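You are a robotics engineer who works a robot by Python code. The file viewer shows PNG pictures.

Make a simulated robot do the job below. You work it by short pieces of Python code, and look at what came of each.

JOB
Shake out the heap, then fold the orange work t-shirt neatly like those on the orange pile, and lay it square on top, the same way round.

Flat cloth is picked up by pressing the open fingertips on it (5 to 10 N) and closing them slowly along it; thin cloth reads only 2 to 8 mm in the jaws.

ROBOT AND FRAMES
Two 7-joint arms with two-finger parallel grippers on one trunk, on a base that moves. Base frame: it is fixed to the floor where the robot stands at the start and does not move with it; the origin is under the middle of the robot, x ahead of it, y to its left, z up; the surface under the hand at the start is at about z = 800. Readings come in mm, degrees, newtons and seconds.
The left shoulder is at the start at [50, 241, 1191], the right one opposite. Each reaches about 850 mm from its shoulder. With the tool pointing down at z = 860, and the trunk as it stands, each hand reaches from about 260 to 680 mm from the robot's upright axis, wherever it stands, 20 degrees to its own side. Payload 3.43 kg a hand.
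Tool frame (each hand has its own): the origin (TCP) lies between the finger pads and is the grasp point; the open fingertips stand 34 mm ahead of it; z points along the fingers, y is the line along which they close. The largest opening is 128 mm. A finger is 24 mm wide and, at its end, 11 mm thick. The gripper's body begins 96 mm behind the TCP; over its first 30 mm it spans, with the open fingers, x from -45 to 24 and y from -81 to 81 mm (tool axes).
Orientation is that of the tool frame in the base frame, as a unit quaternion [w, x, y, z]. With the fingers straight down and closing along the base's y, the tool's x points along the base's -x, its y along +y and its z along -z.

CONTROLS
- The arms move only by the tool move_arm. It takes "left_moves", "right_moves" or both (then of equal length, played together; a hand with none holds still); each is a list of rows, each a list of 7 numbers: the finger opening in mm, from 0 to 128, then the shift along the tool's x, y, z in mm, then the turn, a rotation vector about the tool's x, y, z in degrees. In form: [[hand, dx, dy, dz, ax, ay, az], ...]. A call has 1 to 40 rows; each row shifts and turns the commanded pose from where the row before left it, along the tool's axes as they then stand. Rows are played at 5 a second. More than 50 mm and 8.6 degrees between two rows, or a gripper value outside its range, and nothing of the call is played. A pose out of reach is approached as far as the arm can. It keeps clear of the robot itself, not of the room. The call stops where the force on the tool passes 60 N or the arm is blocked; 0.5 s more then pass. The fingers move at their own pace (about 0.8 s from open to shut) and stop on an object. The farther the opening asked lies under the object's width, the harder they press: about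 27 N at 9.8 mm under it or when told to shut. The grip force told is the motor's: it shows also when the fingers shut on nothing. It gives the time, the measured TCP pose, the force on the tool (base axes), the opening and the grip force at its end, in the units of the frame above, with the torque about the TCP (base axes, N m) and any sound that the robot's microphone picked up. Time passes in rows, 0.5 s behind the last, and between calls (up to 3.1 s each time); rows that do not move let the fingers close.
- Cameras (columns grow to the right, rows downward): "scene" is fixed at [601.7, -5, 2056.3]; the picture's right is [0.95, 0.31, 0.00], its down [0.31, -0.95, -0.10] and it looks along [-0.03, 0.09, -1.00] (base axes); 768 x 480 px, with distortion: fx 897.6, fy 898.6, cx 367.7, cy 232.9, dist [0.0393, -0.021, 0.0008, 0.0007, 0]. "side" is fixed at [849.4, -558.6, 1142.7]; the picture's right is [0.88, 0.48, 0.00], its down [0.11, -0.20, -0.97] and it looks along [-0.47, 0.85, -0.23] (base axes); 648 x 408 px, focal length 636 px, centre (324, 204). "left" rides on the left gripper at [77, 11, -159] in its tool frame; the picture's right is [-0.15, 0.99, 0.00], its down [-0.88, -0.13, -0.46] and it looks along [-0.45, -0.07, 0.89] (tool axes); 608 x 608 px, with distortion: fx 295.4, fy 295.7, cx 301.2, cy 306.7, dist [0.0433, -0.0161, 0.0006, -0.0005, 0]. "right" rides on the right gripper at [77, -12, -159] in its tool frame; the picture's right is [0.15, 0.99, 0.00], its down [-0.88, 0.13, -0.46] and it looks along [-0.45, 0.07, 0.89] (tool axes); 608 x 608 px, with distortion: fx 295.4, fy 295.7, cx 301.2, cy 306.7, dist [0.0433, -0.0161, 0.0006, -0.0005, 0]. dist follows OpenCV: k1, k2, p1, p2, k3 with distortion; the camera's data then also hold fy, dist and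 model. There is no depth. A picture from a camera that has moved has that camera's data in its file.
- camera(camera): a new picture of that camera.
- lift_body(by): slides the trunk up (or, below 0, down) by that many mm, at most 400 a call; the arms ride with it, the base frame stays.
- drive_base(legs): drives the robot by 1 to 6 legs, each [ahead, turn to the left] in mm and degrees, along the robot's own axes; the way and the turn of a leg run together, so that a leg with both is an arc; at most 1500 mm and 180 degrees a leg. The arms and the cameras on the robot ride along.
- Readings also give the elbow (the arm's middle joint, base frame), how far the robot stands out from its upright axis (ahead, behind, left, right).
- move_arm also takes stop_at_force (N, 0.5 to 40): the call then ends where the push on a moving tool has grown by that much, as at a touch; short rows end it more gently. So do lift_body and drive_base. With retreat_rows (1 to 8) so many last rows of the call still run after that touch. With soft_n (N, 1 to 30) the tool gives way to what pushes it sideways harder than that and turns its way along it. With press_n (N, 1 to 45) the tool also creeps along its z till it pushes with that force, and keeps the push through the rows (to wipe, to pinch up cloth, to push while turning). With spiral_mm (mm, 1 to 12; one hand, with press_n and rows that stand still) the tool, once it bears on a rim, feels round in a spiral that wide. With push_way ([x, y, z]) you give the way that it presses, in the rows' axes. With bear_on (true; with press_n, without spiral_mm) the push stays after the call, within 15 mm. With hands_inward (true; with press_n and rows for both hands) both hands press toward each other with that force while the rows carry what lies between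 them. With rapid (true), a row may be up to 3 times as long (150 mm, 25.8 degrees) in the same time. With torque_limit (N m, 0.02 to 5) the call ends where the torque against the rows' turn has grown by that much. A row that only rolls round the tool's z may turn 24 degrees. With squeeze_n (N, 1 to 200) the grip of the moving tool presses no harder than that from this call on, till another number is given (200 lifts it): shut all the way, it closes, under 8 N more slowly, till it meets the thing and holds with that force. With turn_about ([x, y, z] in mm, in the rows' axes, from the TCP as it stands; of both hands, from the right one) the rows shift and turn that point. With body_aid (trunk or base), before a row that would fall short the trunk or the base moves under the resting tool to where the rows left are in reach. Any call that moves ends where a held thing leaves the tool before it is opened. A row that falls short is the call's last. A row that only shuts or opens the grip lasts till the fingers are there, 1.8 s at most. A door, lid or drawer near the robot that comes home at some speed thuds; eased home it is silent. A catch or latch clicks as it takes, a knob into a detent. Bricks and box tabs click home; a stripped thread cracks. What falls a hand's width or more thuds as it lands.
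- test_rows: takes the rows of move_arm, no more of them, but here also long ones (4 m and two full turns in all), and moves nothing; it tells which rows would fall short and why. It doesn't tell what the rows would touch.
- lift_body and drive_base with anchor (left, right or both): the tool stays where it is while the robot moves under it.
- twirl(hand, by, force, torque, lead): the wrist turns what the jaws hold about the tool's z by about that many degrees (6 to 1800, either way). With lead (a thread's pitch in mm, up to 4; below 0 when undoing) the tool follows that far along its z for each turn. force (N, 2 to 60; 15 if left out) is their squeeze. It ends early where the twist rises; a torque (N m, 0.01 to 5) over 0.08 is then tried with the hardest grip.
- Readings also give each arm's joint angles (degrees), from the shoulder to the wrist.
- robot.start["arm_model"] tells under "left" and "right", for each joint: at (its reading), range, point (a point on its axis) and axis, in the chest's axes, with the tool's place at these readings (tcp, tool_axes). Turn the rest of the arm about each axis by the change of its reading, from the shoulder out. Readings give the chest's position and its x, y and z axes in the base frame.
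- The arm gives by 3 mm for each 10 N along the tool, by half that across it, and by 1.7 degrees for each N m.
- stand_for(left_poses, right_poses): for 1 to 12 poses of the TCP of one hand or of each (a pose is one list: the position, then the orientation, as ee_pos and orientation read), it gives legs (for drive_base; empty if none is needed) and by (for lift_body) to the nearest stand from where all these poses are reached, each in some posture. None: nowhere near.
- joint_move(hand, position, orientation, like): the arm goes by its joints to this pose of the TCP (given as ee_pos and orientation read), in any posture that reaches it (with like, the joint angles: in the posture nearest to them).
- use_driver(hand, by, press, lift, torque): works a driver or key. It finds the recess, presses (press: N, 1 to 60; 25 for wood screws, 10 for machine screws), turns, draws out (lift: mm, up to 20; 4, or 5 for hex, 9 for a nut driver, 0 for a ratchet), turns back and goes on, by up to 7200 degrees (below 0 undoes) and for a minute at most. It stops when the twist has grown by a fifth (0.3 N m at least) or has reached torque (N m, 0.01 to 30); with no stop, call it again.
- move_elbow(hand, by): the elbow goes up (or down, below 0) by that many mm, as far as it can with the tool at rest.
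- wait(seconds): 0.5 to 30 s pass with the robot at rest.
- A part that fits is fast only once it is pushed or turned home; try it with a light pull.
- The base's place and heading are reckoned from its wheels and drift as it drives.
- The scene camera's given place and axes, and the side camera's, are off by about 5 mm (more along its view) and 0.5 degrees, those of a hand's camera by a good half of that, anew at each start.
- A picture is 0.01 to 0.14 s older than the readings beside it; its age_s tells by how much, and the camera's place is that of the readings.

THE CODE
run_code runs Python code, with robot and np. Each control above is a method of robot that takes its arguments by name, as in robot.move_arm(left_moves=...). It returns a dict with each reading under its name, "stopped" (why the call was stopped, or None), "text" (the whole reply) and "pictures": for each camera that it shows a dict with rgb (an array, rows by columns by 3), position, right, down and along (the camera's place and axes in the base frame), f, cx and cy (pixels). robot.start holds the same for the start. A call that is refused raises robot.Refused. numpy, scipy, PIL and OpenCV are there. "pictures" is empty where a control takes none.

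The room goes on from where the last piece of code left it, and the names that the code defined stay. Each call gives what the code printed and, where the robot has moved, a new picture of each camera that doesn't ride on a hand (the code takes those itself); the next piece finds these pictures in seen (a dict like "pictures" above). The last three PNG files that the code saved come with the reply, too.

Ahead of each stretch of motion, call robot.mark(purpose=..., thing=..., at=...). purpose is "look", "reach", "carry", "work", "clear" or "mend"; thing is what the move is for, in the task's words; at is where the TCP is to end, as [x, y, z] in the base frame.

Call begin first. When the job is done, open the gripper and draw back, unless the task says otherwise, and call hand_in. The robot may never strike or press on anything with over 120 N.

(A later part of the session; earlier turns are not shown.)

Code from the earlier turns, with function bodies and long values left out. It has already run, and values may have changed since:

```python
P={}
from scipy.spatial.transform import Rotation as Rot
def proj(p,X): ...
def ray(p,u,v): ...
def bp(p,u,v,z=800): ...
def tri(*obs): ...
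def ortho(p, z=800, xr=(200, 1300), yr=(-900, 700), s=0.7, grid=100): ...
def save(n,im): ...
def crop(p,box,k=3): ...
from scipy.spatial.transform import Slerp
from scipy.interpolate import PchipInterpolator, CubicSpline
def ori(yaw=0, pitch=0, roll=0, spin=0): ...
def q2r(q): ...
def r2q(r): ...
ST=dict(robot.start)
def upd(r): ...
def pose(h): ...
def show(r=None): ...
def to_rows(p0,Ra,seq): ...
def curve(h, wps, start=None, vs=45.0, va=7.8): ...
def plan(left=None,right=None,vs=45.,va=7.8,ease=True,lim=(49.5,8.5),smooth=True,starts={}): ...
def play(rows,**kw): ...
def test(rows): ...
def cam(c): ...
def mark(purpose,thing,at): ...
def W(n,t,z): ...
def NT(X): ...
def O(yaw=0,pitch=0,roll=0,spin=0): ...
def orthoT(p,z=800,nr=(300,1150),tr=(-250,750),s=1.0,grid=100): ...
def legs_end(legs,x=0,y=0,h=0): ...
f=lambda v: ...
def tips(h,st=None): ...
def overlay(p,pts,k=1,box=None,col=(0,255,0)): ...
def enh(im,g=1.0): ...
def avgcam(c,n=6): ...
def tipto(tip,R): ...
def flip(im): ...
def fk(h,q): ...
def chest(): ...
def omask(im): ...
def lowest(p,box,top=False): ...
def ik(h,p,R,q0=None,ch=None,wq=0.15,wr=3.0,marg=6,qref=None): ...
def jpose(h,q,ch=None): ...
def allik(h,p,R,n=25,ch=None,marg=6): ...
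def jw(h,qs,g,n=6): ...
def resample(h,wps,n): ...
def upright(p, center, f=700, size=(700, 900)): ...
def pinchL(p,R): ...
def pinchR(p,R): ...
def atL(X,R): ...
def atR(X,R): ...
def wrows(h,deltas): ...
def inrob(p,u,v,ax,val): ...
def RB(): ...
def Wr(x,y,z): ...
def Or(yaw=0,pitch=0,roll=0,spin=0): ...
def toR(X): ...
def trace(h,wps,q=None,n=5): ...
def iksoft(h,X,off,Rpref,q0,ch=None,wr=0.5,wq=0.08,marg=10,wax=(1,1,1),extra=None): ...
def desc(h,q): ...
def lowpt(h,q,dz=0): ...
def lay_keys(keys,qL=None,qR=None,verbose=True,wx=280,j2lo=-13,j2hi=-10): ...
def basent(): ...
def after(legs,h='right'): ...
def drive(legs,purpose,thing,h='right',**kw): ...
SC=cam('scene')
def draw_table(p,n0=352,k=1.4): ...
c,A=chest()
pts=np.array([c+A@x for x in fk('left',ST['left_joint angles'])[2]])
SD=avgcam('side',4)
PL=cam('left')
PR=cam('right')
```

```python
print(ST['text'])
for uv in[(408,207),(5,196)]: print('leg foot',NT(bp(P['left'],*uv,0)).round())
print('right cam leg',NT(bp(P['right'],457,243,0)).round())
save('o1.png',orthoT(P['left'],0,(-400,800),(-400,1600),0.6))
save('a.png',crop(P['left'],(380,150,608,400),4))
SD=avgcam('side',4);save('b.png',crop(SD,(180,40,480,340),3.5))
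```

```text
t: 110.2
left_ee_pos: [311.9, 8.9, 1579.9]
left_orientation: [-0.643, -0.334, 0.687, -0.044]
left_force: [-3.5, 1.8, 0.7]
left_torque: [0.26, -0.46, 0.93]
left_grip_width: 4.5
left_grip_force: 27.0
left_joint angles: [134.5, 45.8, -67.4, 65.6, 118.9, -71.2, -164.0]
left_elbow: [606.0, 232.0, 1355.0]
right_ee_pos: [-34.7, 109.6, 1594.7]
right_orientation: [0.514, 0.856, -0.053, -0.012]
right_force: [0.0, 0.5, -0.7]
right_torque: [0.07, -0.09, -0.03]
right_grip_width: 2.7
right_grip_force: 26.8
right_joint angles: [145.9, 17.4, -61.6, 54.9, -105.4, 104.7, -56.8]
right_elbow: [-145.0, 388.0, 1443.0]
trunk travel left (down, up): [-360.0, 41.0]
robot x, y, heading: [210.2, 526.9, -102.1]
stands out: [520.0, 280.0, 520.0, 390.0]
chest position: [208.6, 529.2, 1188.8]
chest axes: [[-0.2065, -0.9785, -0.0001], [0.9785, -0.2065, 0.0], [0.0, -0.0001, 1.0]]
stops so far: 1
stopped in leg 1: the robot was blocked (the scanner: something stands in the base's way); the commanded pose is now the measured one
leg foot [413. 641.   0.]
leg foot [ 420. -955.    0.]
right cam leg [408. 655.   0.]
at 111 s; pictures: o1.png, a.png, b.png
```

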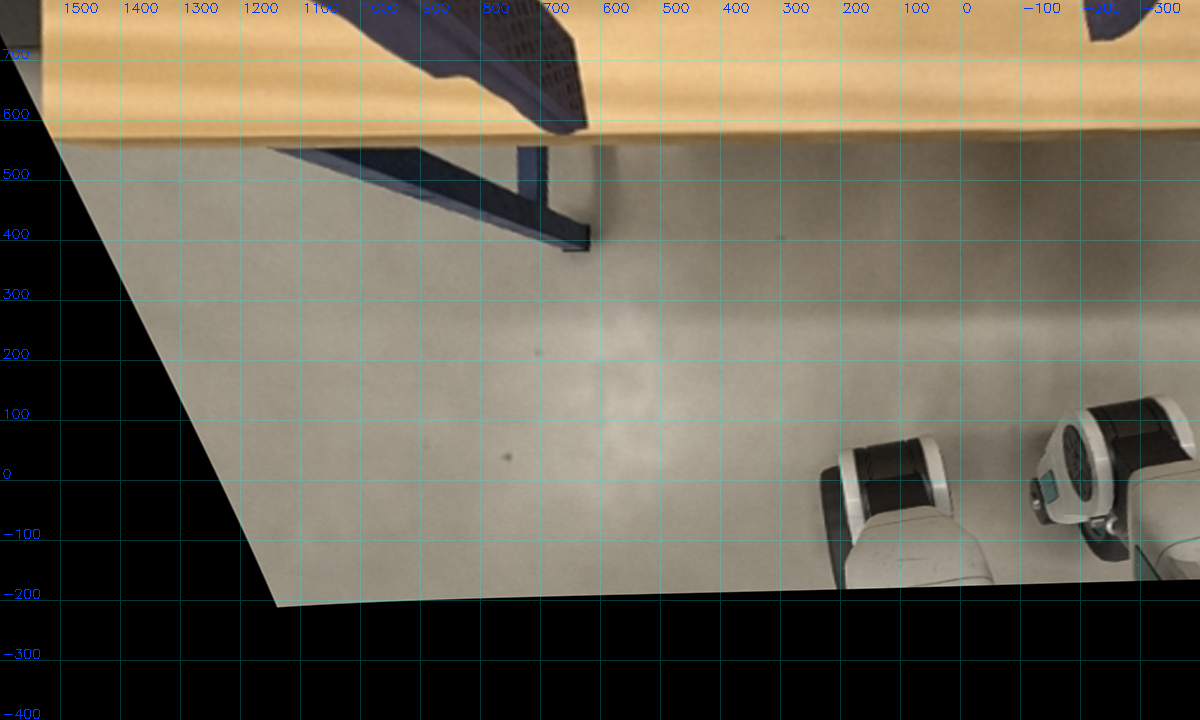

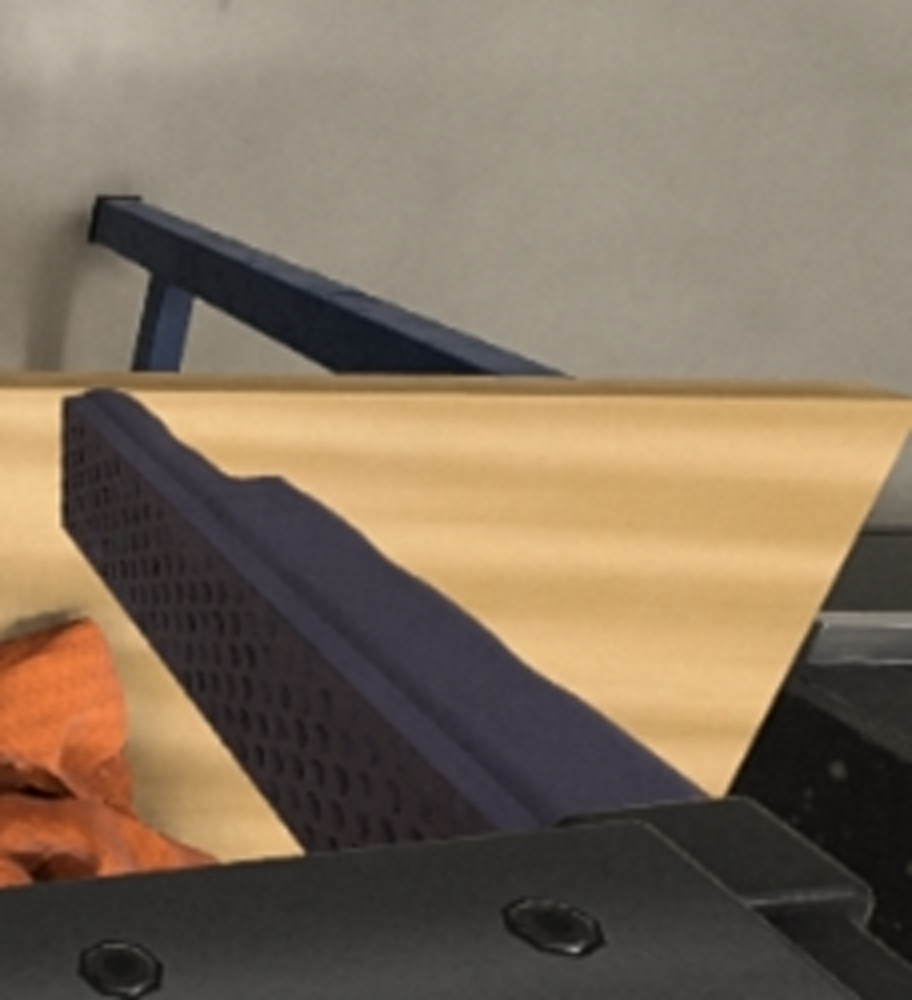

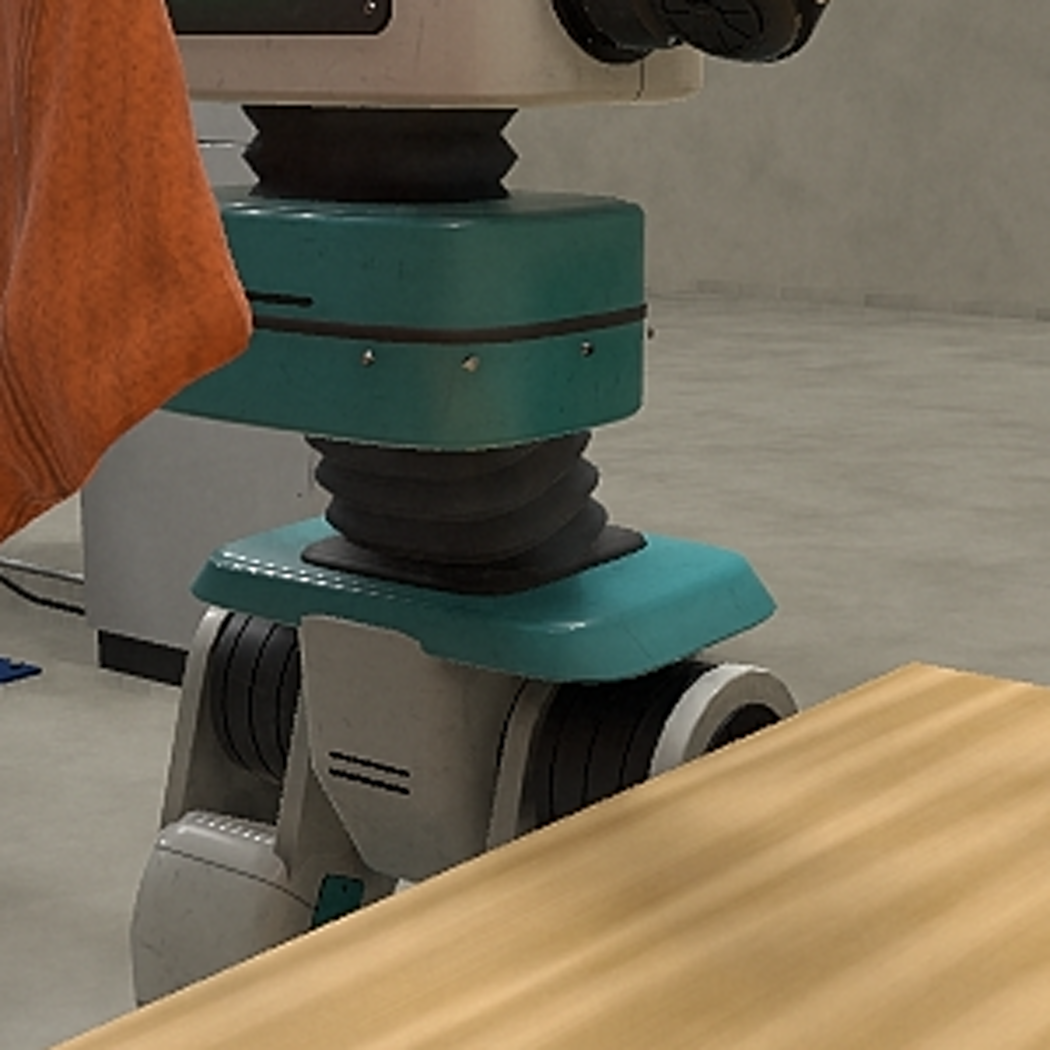

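```python
def lay_keys(keys,ang=10,qL=None,qR=None,verbose=True,wx=270,j2lo=-13,j2hi=-9,sep=384):
    qL=np.array(ST['left_joint angles']) if qL is None else qL;qR=np.array(ST['right_joint angles']) if qR is None else qR
    Lw=[];Rw=[]
    for x,lat,z,pl,pr,yr,*a in keys:
        an=np.radians(a[0] if a else ang)
        j2=np.interp(z,[1050,1400],[j2lo,j2hi])
        ex=lambda q,pp,RR,pts: np.array([8*max(0,j2-q[1]),2*max(0,(wx if lat>150 else 240)-pts[5][0])])
        zl=max(z,885);s=np.sqrt(sep**2-(zl-z)**2)
        qL,e=iksoft('left',Wr(x+s*np.sin(an),lat+s*np.cos(an),zl),(0,0,-30),Or(-10,pl,0,160),qL,marg=11)
        qR,e2=iksoft('right',Wr(x,lat,z),(0,0,24),Or(yr,pr,0,110+yr*0.6),qR,marg=7,wax=(1.5,1.5,.6),extra=ex)
        Lw.append(jpose('left',qL)+(0,));Rw.append(jpose('right',qR)+(0,))
        if verbose: print(x,lat,z,'e%.0f %.0f'%(e,e2),'\n  L',desc('left',qL),'\n  R',desc('right',qR))
    return Lw,Rw,qL,qR
K=[(450,20,1585,84,68,20,2),(420,200,1565,84,74,35,6),(360,365,1510,84,74,50),(360,365,1470,78,68,50),(425,345,1290,60,52,45),(425,315,1100,42,35,45),(425,285,950,25,22,45),(425,265,830,15,12,45)]
Lw,Rw,qL,qR=lay_keys(K)
rows=plan(left=Lw,right=Rw,vs=45,va=8);r=test(rows)
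```

```text
450 20 1585 e0 0 
  L q[143, 59, -75, 74, 90, -73, -150] z[ 0.97 -0.2  -0.11] x[0.17 0.31 0.93] el[ 152.  496. 1334.] wr[ 263.  444. 1609.] 
  R q[145, 3, -55, 50, -101, 97, -27] z[ 0.81  0.38 -0.45] x[-0.14  0.87  0.47] el[ 217. -243. 1451.] wr[ 240.  -79. 1702.]
420 200 1565 e0 0 
  L q[144, 66, -77, 58, 88, -68, -161] z[ 1.    0.01 -0.04] x[0.03 0.46 0.88] el[ 130.  517. 1307.] wr[ 254.  580. 1574.] 
  R q[139, -9, -50, 46, -95, 77, -21] z[ 0.58  0.73 -0.36] x[-0.38  0.64  0.67] el[ 240. -178. 1426.] wr[ 269.   10. 1659.]
360 365 1510 e0 0 
  L q[150, 75, -90, 50, 83, -55, -161] z[0.95 0.32 0.02] x[-0.2   0.56  0.81] el[ 100.  535. 1277.] wr[ 232.  677. 1507.] 
  R q[144, -10, -89, 68, -94, 16, 16] z[0.35 0.94 0.02] x[-0.61  0.21  0.77] el[ 225. -168. 1435.] wr[ 270.  121. 1504.]
360 365 1470 e0 0 
  L q[155, 78, -99, 54, 85, -59, -161] z[ 0.95  0.31 -0.09] x[-0.1   0.56  0.82] el[  88.  540. 1264.] wr[ 232.  679. 1489.] 
  R q[144, -10, -90, 70, -85, 19, 13] z[ 0.35  0.93 -0.09] x[-0.52  0.27  0.81] el[ 228. -170. 1433.] wr[ 270.  122. 1492.]
425 345 1290 e0 0 
  L q[146, 84, -113, 65, 85, -57, -161] z[ 0.86  0.28 -0.43] x[0.25 0.5  0.83] el[  85.  548. 1226.] wr[ 315.  665. 1379.] 
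  R q[129, -11, -91, 77, -94, 35, 14] z[ 0.42  0.81 -0.4 ] x[-0.34  0.56  0.76] el[ 286. -164. 1376.] wr[ 315.  134. 1395.]
425 315 1100 e0 0 
  L q[135, 89, -125, 75, 83, -55, -161] z[ 0.66  0.25 -0.71] x[0.58 0.43 0.69] el[  73.  551. 1196.] wr[ 355.  643. 1245.] 
  R q[108, -13, -91, 81, -101, 49, 12] z[ 0.34  0.65 -0.68] x[-0.16  0.76  0.63] el[ 333. -154. 1283.] wr[ 337.  147. 1278.]
425 285 950 e0 0 
  L q[118, 80, -136, 73, 88, -44, -161] z[ 0.46  0.23 -0.86] x[0.8  0.32 0.51] el[ 117.  544. 1208.] wr[ 398.  615. 1127.] 
  R q[86, -13, -91, 78, -111, 58, 6] z[ 0.24  0.52 -0.82] x[-0.07  0.85  0.52] el[ 347. -151. 1170.] wr[ 361.  149. 1163.]
425 265 830 e0 0 
  L q[105, 72, -135, 68, 93, -43, -161] z[ 0.32  0.22 -0.92] x[0.88 0.29 0.38] el[ 160.  531. 1203.] wr[ 425.  593. 1075.] 
  R q[69, -13, -91, 70, -120, 58, -2] z[ 0.18  0.46 -0.87] x[-0.02  0.88  0.47] el[ 327. -151. 1080.] wr[ 377.  145. 1055.]
34 rows: every row is in reach
at 111 s; pictures: scene, side
```

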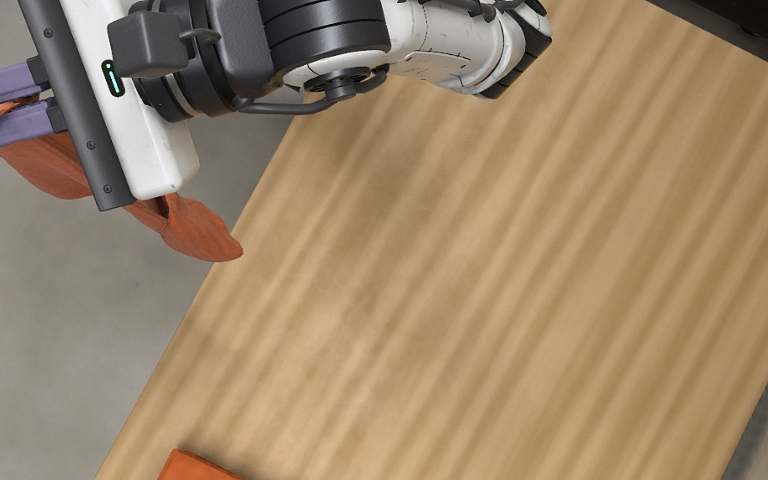

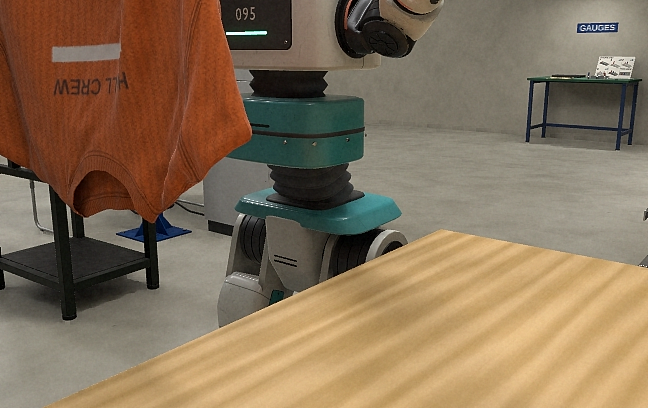

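```python
r=drive([[0,23.2],[-336,-14]],'carry','the orange work t-shirt')
PL=cam('left');PR=cam('right')
save('a.png',np.hstack([draw_table(PL),draw_table(PR)]))
```

```text
t 115.2 stopped None base [181.6, 849.9, -92.5] trunk [-360.0, 41.0]
  left [367.9, 356.8, 1580.0] z [-0.76 -0.62 -0.17] y [-0.63  0.68  0.37] F [-2.8, 1.5, 1.6] w 4.5 gf 26.4 J [134.3, 45.8, -67.2, 65.6, 118.8, -71.3, -164.0] el [622.0, 625.0, 1355.0]
  right [9.3, 399.9, 1595.1] z [ 0.07 -0.88 -0.47] y [-0.   -0.47  0.88] F [0.9, 1.8, -0.1] w 2.7 gf 27.1 J [145.9, 17.3, -61.6, 54.8, -105.4, 104.6, -56.9] el [-144.0, 657.0, 1444.0]
base n,t,h [ 33.1 868.5 -82.6]
at 115 s; pictures: scene, side, a.png
```

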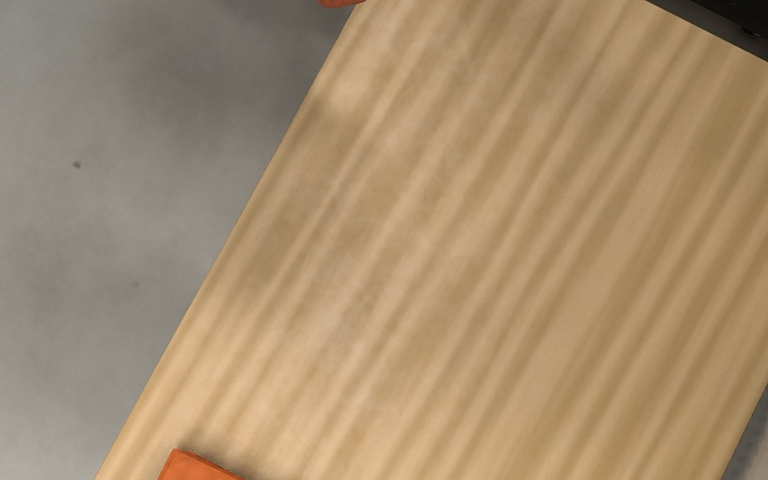

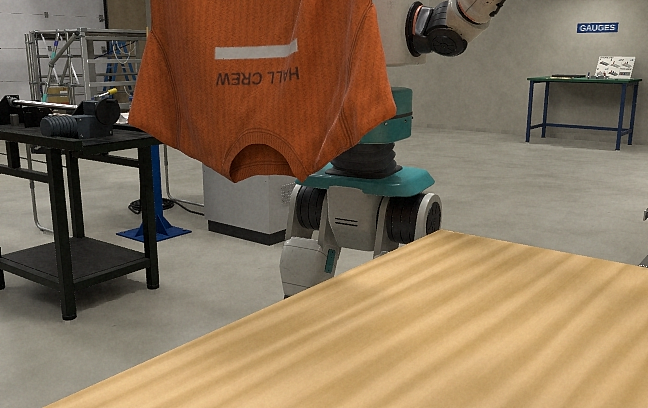

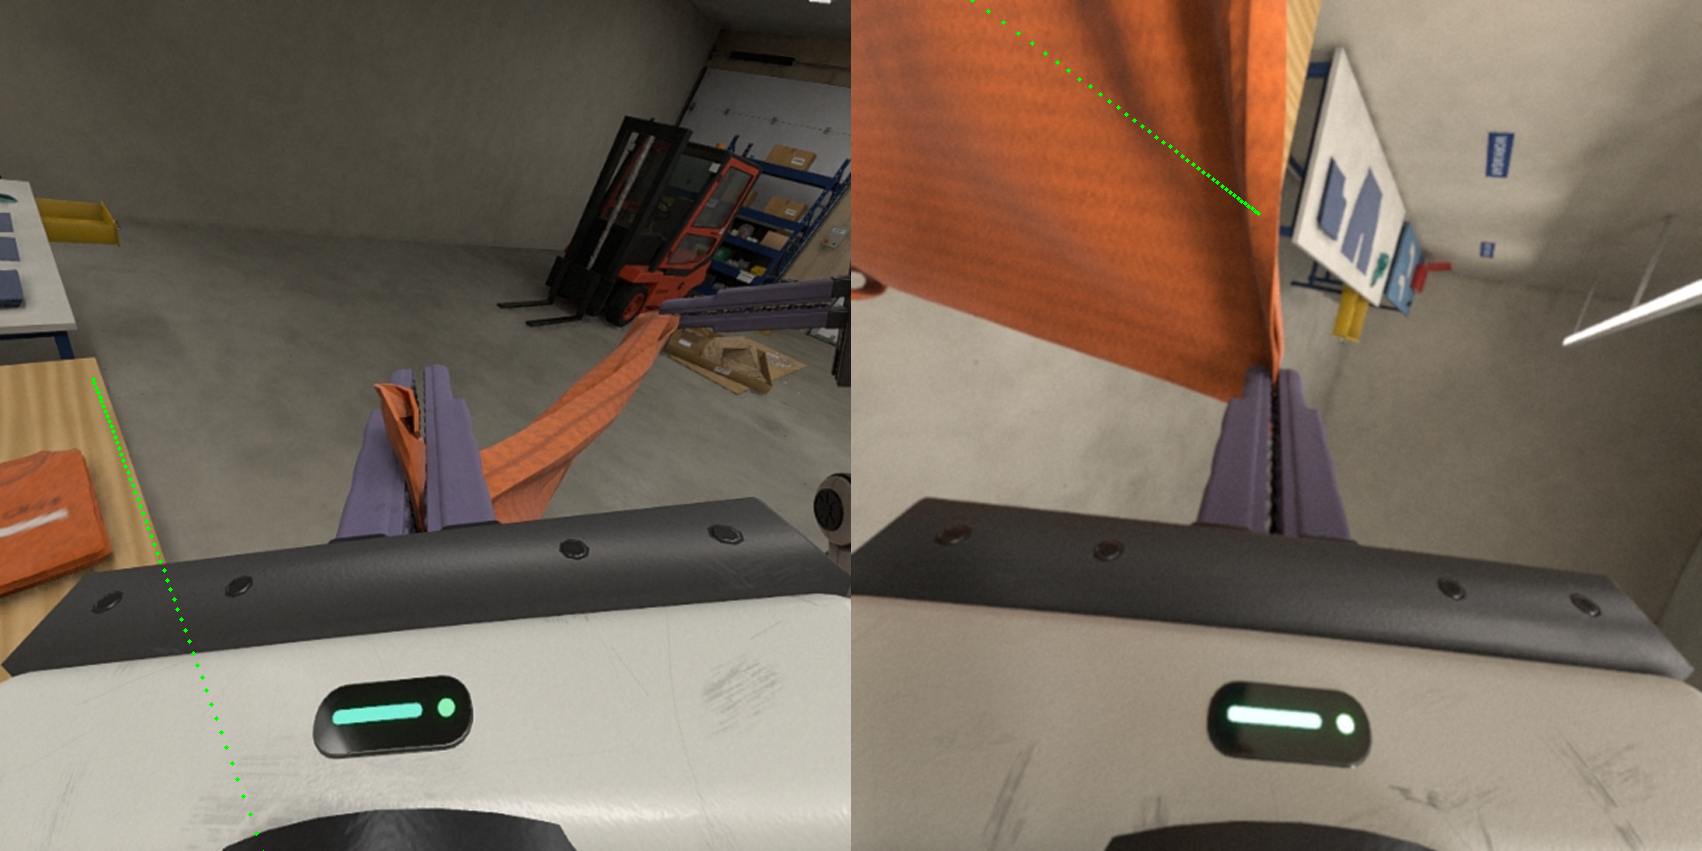

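```python
BG=avgcam('scene',4)
def plan_s(left=None,right=None,n=None,vs=45.,va=7.8,lim=(49.5,8.5),prof=0.3):
    # like plan, with a smooth speed ramp at both ends
    C={h:curve(h,w,None,vs,va) for h,w in (('left',left),('right',right)) if w}
    same=len({len(c[3]) for c in C.values()})==1
    cc=np.max([c[3] for c in C.values()],0) if same else None
    tot=cc.sum() if same else max(c[3].sum() for c in C.values())
    n=n or max(2,int(np.ceil(tot/(1-prof))))
    while True:
        u=(np.arange(n)+.5)/n;w=np.sin(np.pi/2*np.clip(np.minimum(u,1-u)/prof,0,1))**1.5+0.03
        s=np.clip(np.cumsum(w)/w.sum(),0,1);out={};ok=True
        for h,(ps,Rs,gs,c) in C.items():
            k=np.r_[0,np.cumsum(cc if same else c)];k=k/k[-1]
            pp=PchipInterpolator(k,np.array(ps))(s);RR=Slerp(k,Rot.concatenate(Rs))(s)
            gg=[gs[min(len(gs)-1,max(1,np.searchsorted(k,x-1e-9)))] for x in s]
            rows=to_rows(ps[0],Rs[0],[(pp[i],RR[i],gg[i]) for i in range(n)]);a=np.array(rows)
            if np.linalg.norm(a[:,1:4],axis=1).max()>lim[0] or np.linalg.norm(a[:,4:],axis=1).max()>lim[1]: ok=False
            out[h+'_moves']=rows
        if ok: return out
        n+=1
K=[(455,20,1580,84,68,20,2),(420,200,1555,84,74,35,5),(360,368,1505,84,74,50,8.4)]
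Lw,Rw,qL,qR=lay_keys(K,verbose=False)
rows=plan_s(left=Lw,right=Rw,vs=42,prof=0.35);r=test(rows)
if 'every row' in r['text']:
    mark('carry','the orange work t-shirt',Rw[-1][0]);r=play(rows)
    print(NT(pinchL(*pose('left'))),NT(pinchR(*pose('right'))))
```

```text
21 rows: every row is in reach
t 124.1 stopped None base [181.7, 850.2, -92.5] trunk [-360.0, 41.0]
  left [918.2, 375.1, 1505.5] z [ 0.28 -0.96  0.01] y [-0.77 -0.22  0.6 ] F [-3.0, 1.4, 1.3] w 4.5 gf 26.6 J [143.4, 75.8, -78.0, 51.2, 79.3, -58.4, -161.7] el [713.0, 726.0, 1268.0]
  right [511.0, 486.5, 1504.5] z [ 0.93 -0.37  0.03] y [-0.3  -0.7   0.64] F [-1.0, 0.1, -0.4] w 2.7 gf 26.7 J [129.5, -12.5, -70.9, 68.4, -109.3, 29.1, 9.4] el [14.0, 585.0, 1384.0]
[ 827.09102875  554.05909389 1505.19929507] [ 443.4037512   561.94389721 1505.20013635]
at 124 s; pictures: scene, side
```

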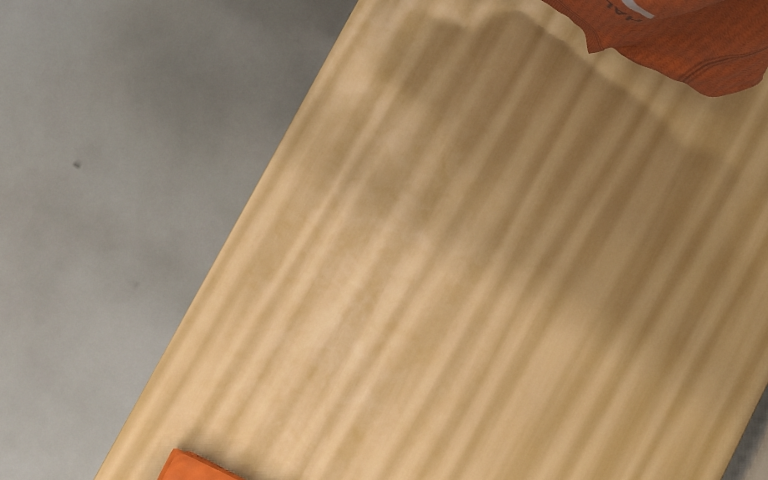

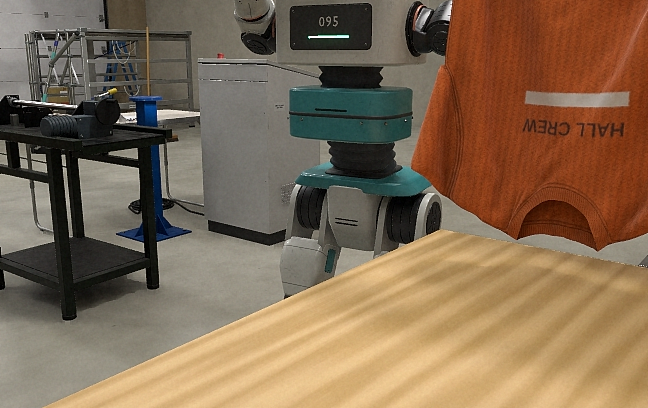

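```python
SC=cam('scene');SD=cam('side')
a=lowest(SD,(570,200,640,270));print(a)
m=omask(SC['rgb']);b=lowest(SC,(560,0,606,80));print(b)
X,e=tri((SC,b[0]-9,b[1]-7),(SD,*a));print(NT(X),e)
X,e=tri((SC,*b),(SD,*a));print(NT(X),e)
PL=cam('left');PR=cam('right')
save('a.png',np.hstack([draw_table(PL,360),draw_table(PR,360)]))
```

```text
(np.float64(596.5), np.float64(252.0))
(np.float64(590.0), np.float64(54.0))
[679.12331348 564.77217612 849.45277554] [np.float64(1.714981812222959), np.float64(1.7149818122229636)]
[687.73807607 557.72408189 853.4542436 ] [np.float64(4.982386876477018), np.float64(4.9823868764770705)]
at 127 s; pictures: a.png
```

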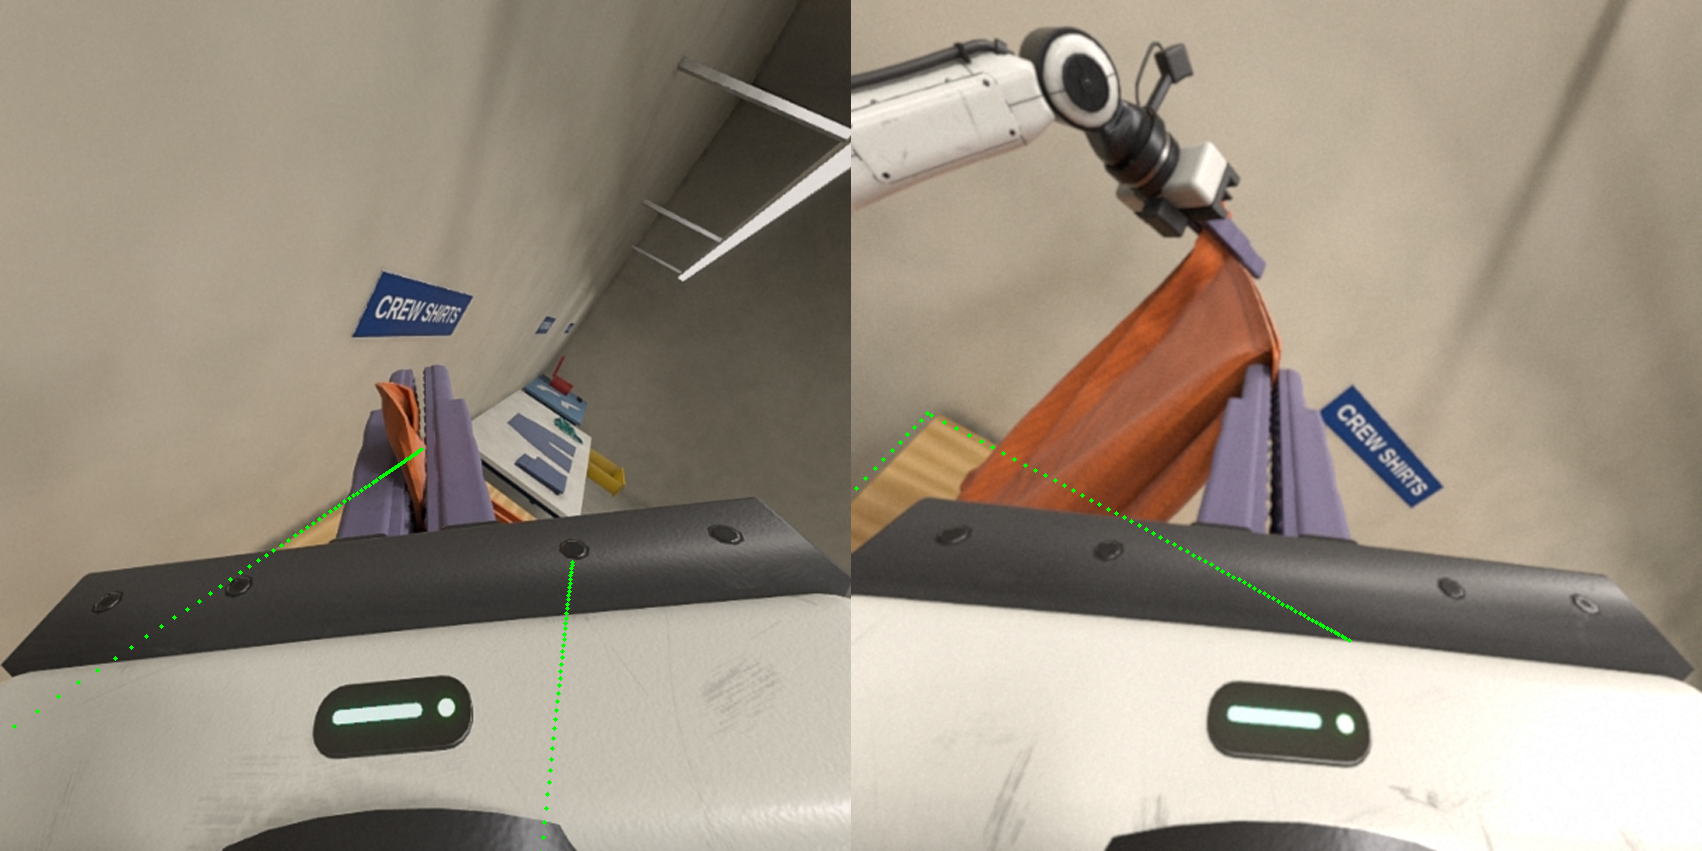

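```python
r=drive([[-55,0]],'carry','the orange work t-shirt')
K=[(365,372,1460,78,68,50,8.4),(430,362,1365,68,58,47,8.4)]
Lw,Rw,qL,qR=lay_keys(K,verbose=False)
rows=plan_s(left=Lw,right=Rw,vs=30,prof=0.25);r=test(rows)
if 'every row' in r['text']:
    mark('carry','lay the t-shirt flat',Rw[-1][0]);r=play(rows)
    print(NT(pinchL(*pose('left'))),NT(pinchR(*pose('right'))))
    SD=cam('side');save('a.png',crop(SD,(370,100,648,300),4))
```

```text
t 129.3 stopped None base [185.9, 911.1, -92.7] trunk [-360.0, 41.0]
  left [920.8, 428.5, 1504.7] z [ 0.28 -0.96  0.01] y [-0.77 -0.22  0.6 ] F [-3.4, -0.1, -0.6] w 4.5 gf 27.5 J [143.1, 76.2, -78.1, 52.0, 79.0, -57.8, -160.9] el [717.0, 781.0, 1266.0]
  right [513.6, 540.6, 1504.4] z [ 0.93 -0.37  0.03] y [-0.3  -0.7   0.64] F [1.2, 1.2, -0.9] w 2.7 gf 27.2 J [138.7, -10.4, -83.0, 68.4, -101.0, 19.9, 15.3] el [8.0, 669.0, 1417.0]
base n,t,h [ 26.8 929.5 -82.8]
8 rows: every row is in reach
t 132.0 stopped None base [185.9, 911.3, -92.7] trunk [-360.0, 41.0]
  left [911.7, 361.8, 1356.7] z [ 0.28 -0.92 -0.27] y [-0.81 -0.38  0.45] F [-1.9, 0.5, -0.6] w 4.5 gf 27.3 J [128.3, 80.4, -83.7, 58.5, 80.1, -56.7, -161.1] el [723.0, 779.0, 1234.0]
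  right [505.7, 472.7, 1369.4] z [ 0.88 -0.43 -0.19] y [-0.26 -0.79  0.55] F [1.0, 1.4, 0.7] w 2.7 gf 27.1 J [129.8, -10.1, -90.8, 72.5, -98.0, 22.8, 14.8] el [5.0, 634.0, 1381.0]
[ 823.027242    538.58748991 1364.92523378] [ 439.75287653  546.04996343 1364.77575951]
at 132 s; pictures: scene, side, a.png
```

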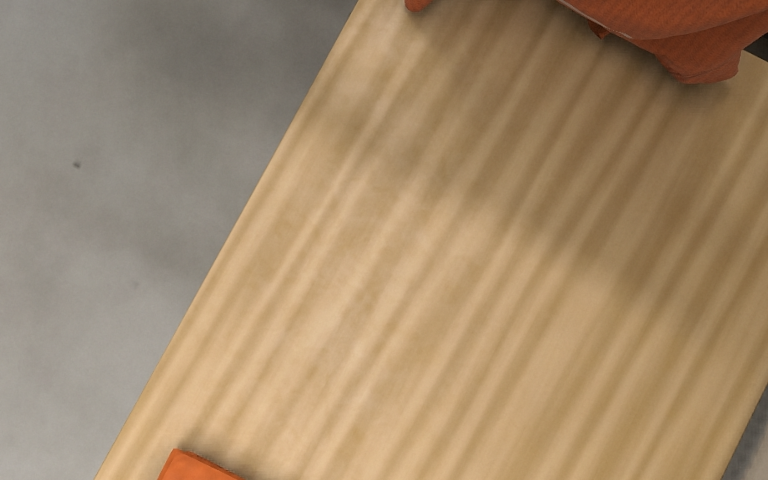

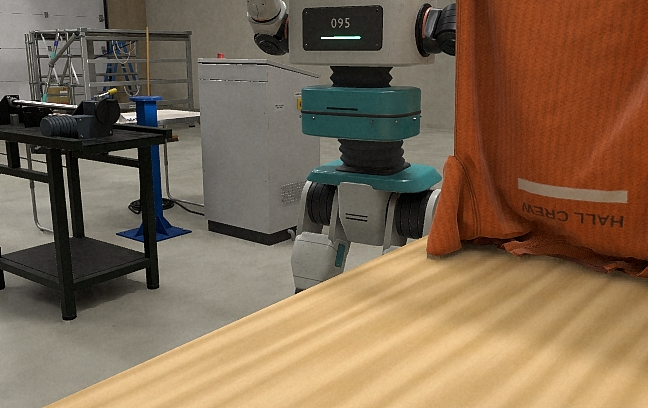

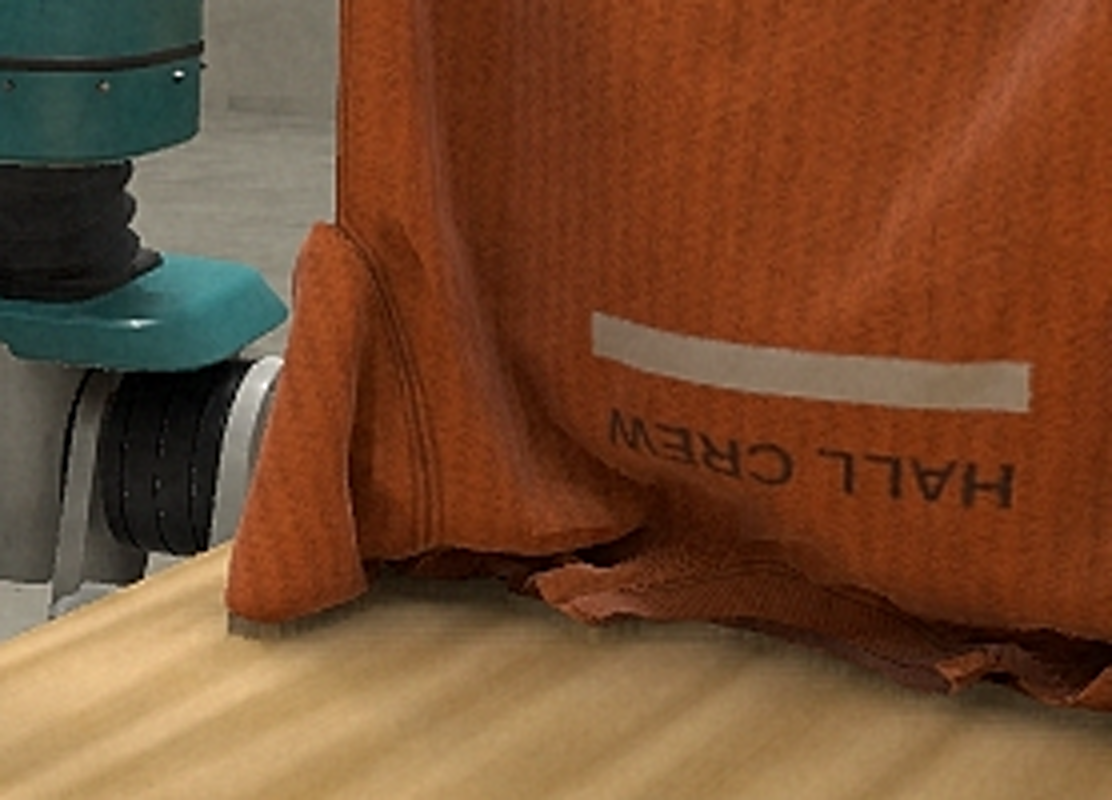

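```python
K=[(400,372,1430,76,66,50,8.4),(345,378,1468,78,68,50,8.4)]
Lw,Rw,qL,qR=lay_keys(K,verbose=False)
rows=plan_s(left=Lw,right=Rw,vs=24,prof=0.35);r=test(rows)
if 'every row' in r['text']:
    mark('mend','lay the t-shirt flat',Rw[-1][0]);r=play(rows)
    print(NT(pinchL(*pose('left'))),NT(pinchR(*pose('right'))))
    SD=cam('side');save('a.png',crop(SD,(370,100,648,300),4))
```

```text
10 rows: every row is in reach
t 137.2 stopped None base [185.9, 911.3, -92.7] trunk [-360.0, 41.0]
  left [931.6, 444.5, 1467.0] z [ 0.29 -0.95 -0.09] y [-0.76 -0.29  0.58] F [-3.7, 0.1, -1.2] w 4.5 gf 27.1 J [143.3, 79.4, -77.9, 54.2, 77.3, -63.8, -161.8] el [722.0, 792.0, 1252.0]
  right [524.6, 554.6, 1469.0] z [ 0.94 -0.33 -0.02] y [-0.26 -0.77  0.58] F [0.1, 0.2, -0.9] w 2.7 gf 27.6 J [135.9, -10.9, -82.2, 72.1, -103.4, 20.6, 20.5] el [10.0, 659.0, 1406.0]
[ 828.03101615  624.42428473 1469.65302001] [ 445.32138036  632.40765549 1468.52281763]
at 137 s; pictures: scene, side, a.png
```

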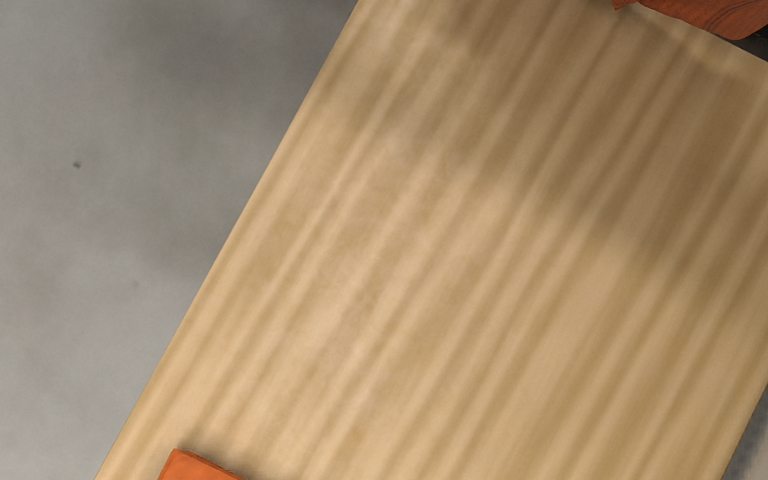

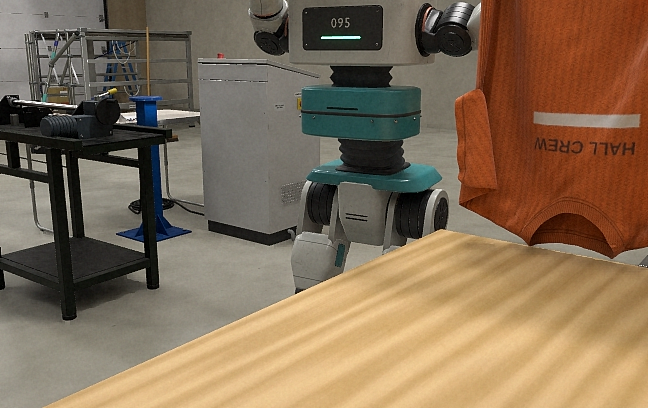

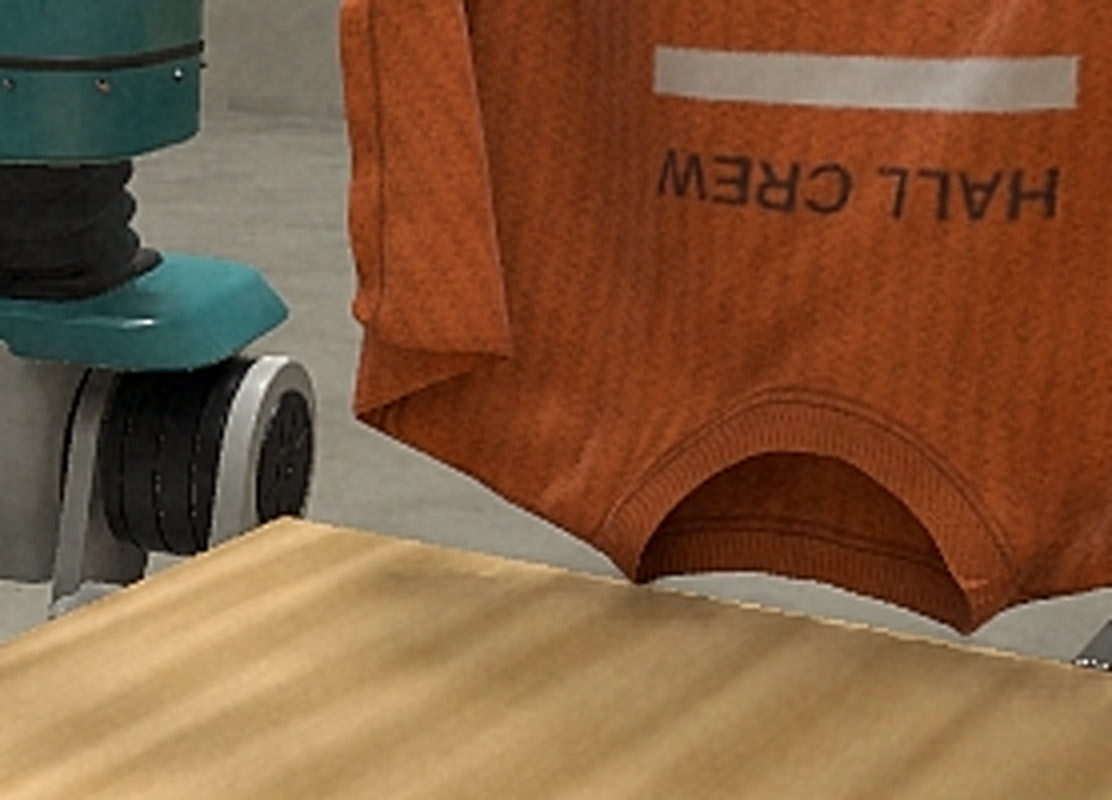

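```python
SD=cam('side');SC=cam('scene');PR=cam('right')
save('a.png',crop(SD,(400,60,648,300),4))
a=lowest(SD,(580,200,630,270));b=lowest(SC,(590,0,630,60));X,e=tri((SC,b[0]-9,b[1]-7),(SD,*a));print(a,b,NT(X),e)
```

```text
(np.float64(608.0), np.float64(262.0)) (np.float64(610.5), np.float64(22.0)) [683.46450536 630.84818722 817.30217973] [np.float64(0.9094882770650873), np.float64(0.9094882770652383)]
at 140 s; pictures: a.png
```

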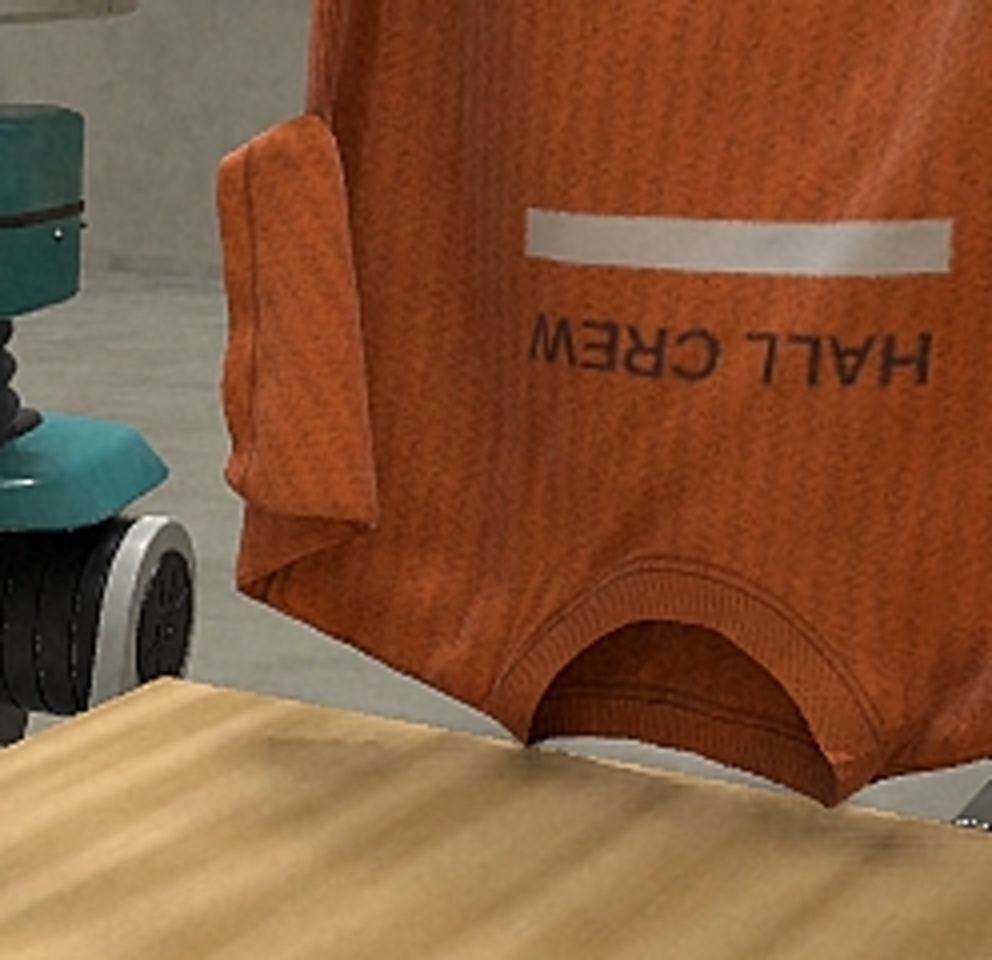

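```python
K=[(347,378,1457,78,68,50,8.4),(390,372,1442,76,66,50,8.4),(440,364,1415,72,62,48,8.4)]
Lw,Rw,qL,qR=lay_keys(K,verbose=False)
rows=plan(left=Lw,right=Rw,vs=32);r=test(rows)
if 'every row' in r['text']:
    mark('carry','lay the t-shirt flat',Rw[-1][0]);r=play(rows)
    print(NT(pinchL(*pose('left'))),NT(pinchR(*pose('right'))))
    SD=cam('side');SC=cam('scene');save('a.png',crop(SD,(400,100,648,300),4));save('b.png',crop(SC,(480,0,768,120),4))
```

```text
5 rows: every row is in reach
t 142.9 stopped None base [185.9, 911.4, -92.7] trunk [-360.0, 41.0]
  left [914.0, 351.0, 1409.1] z [ 0.31 -0.94 -0.17] y [-0.81 -0.35  0.48] F [-3.2, 1.2, 0.0] w 4.5 gf 26.9 J [130.2, 75.3, -82.1, 52.4, 78.8, -53.3, -161.4] el [714.0, 761.0, 1254.0]
  right [505.6, 461.5, 1415.7] z [ 0.91 -0.41 -0.06] y [-0.3  -0.76  0.57] F [0.6, 0.5, -0.2] w 2.7 gf 26.9 J [128.4, -9.9, -89.0, 68.7, -102.3, 17.3, 14.3] el [4.0, 630.0, 1377.0]
[ 826.31444668  528.69129489 1414.30987225] [ 442.13559816  535.51788993 1414.25164681]
at 143 s; pictures: scene, side, a.png, b.png
```

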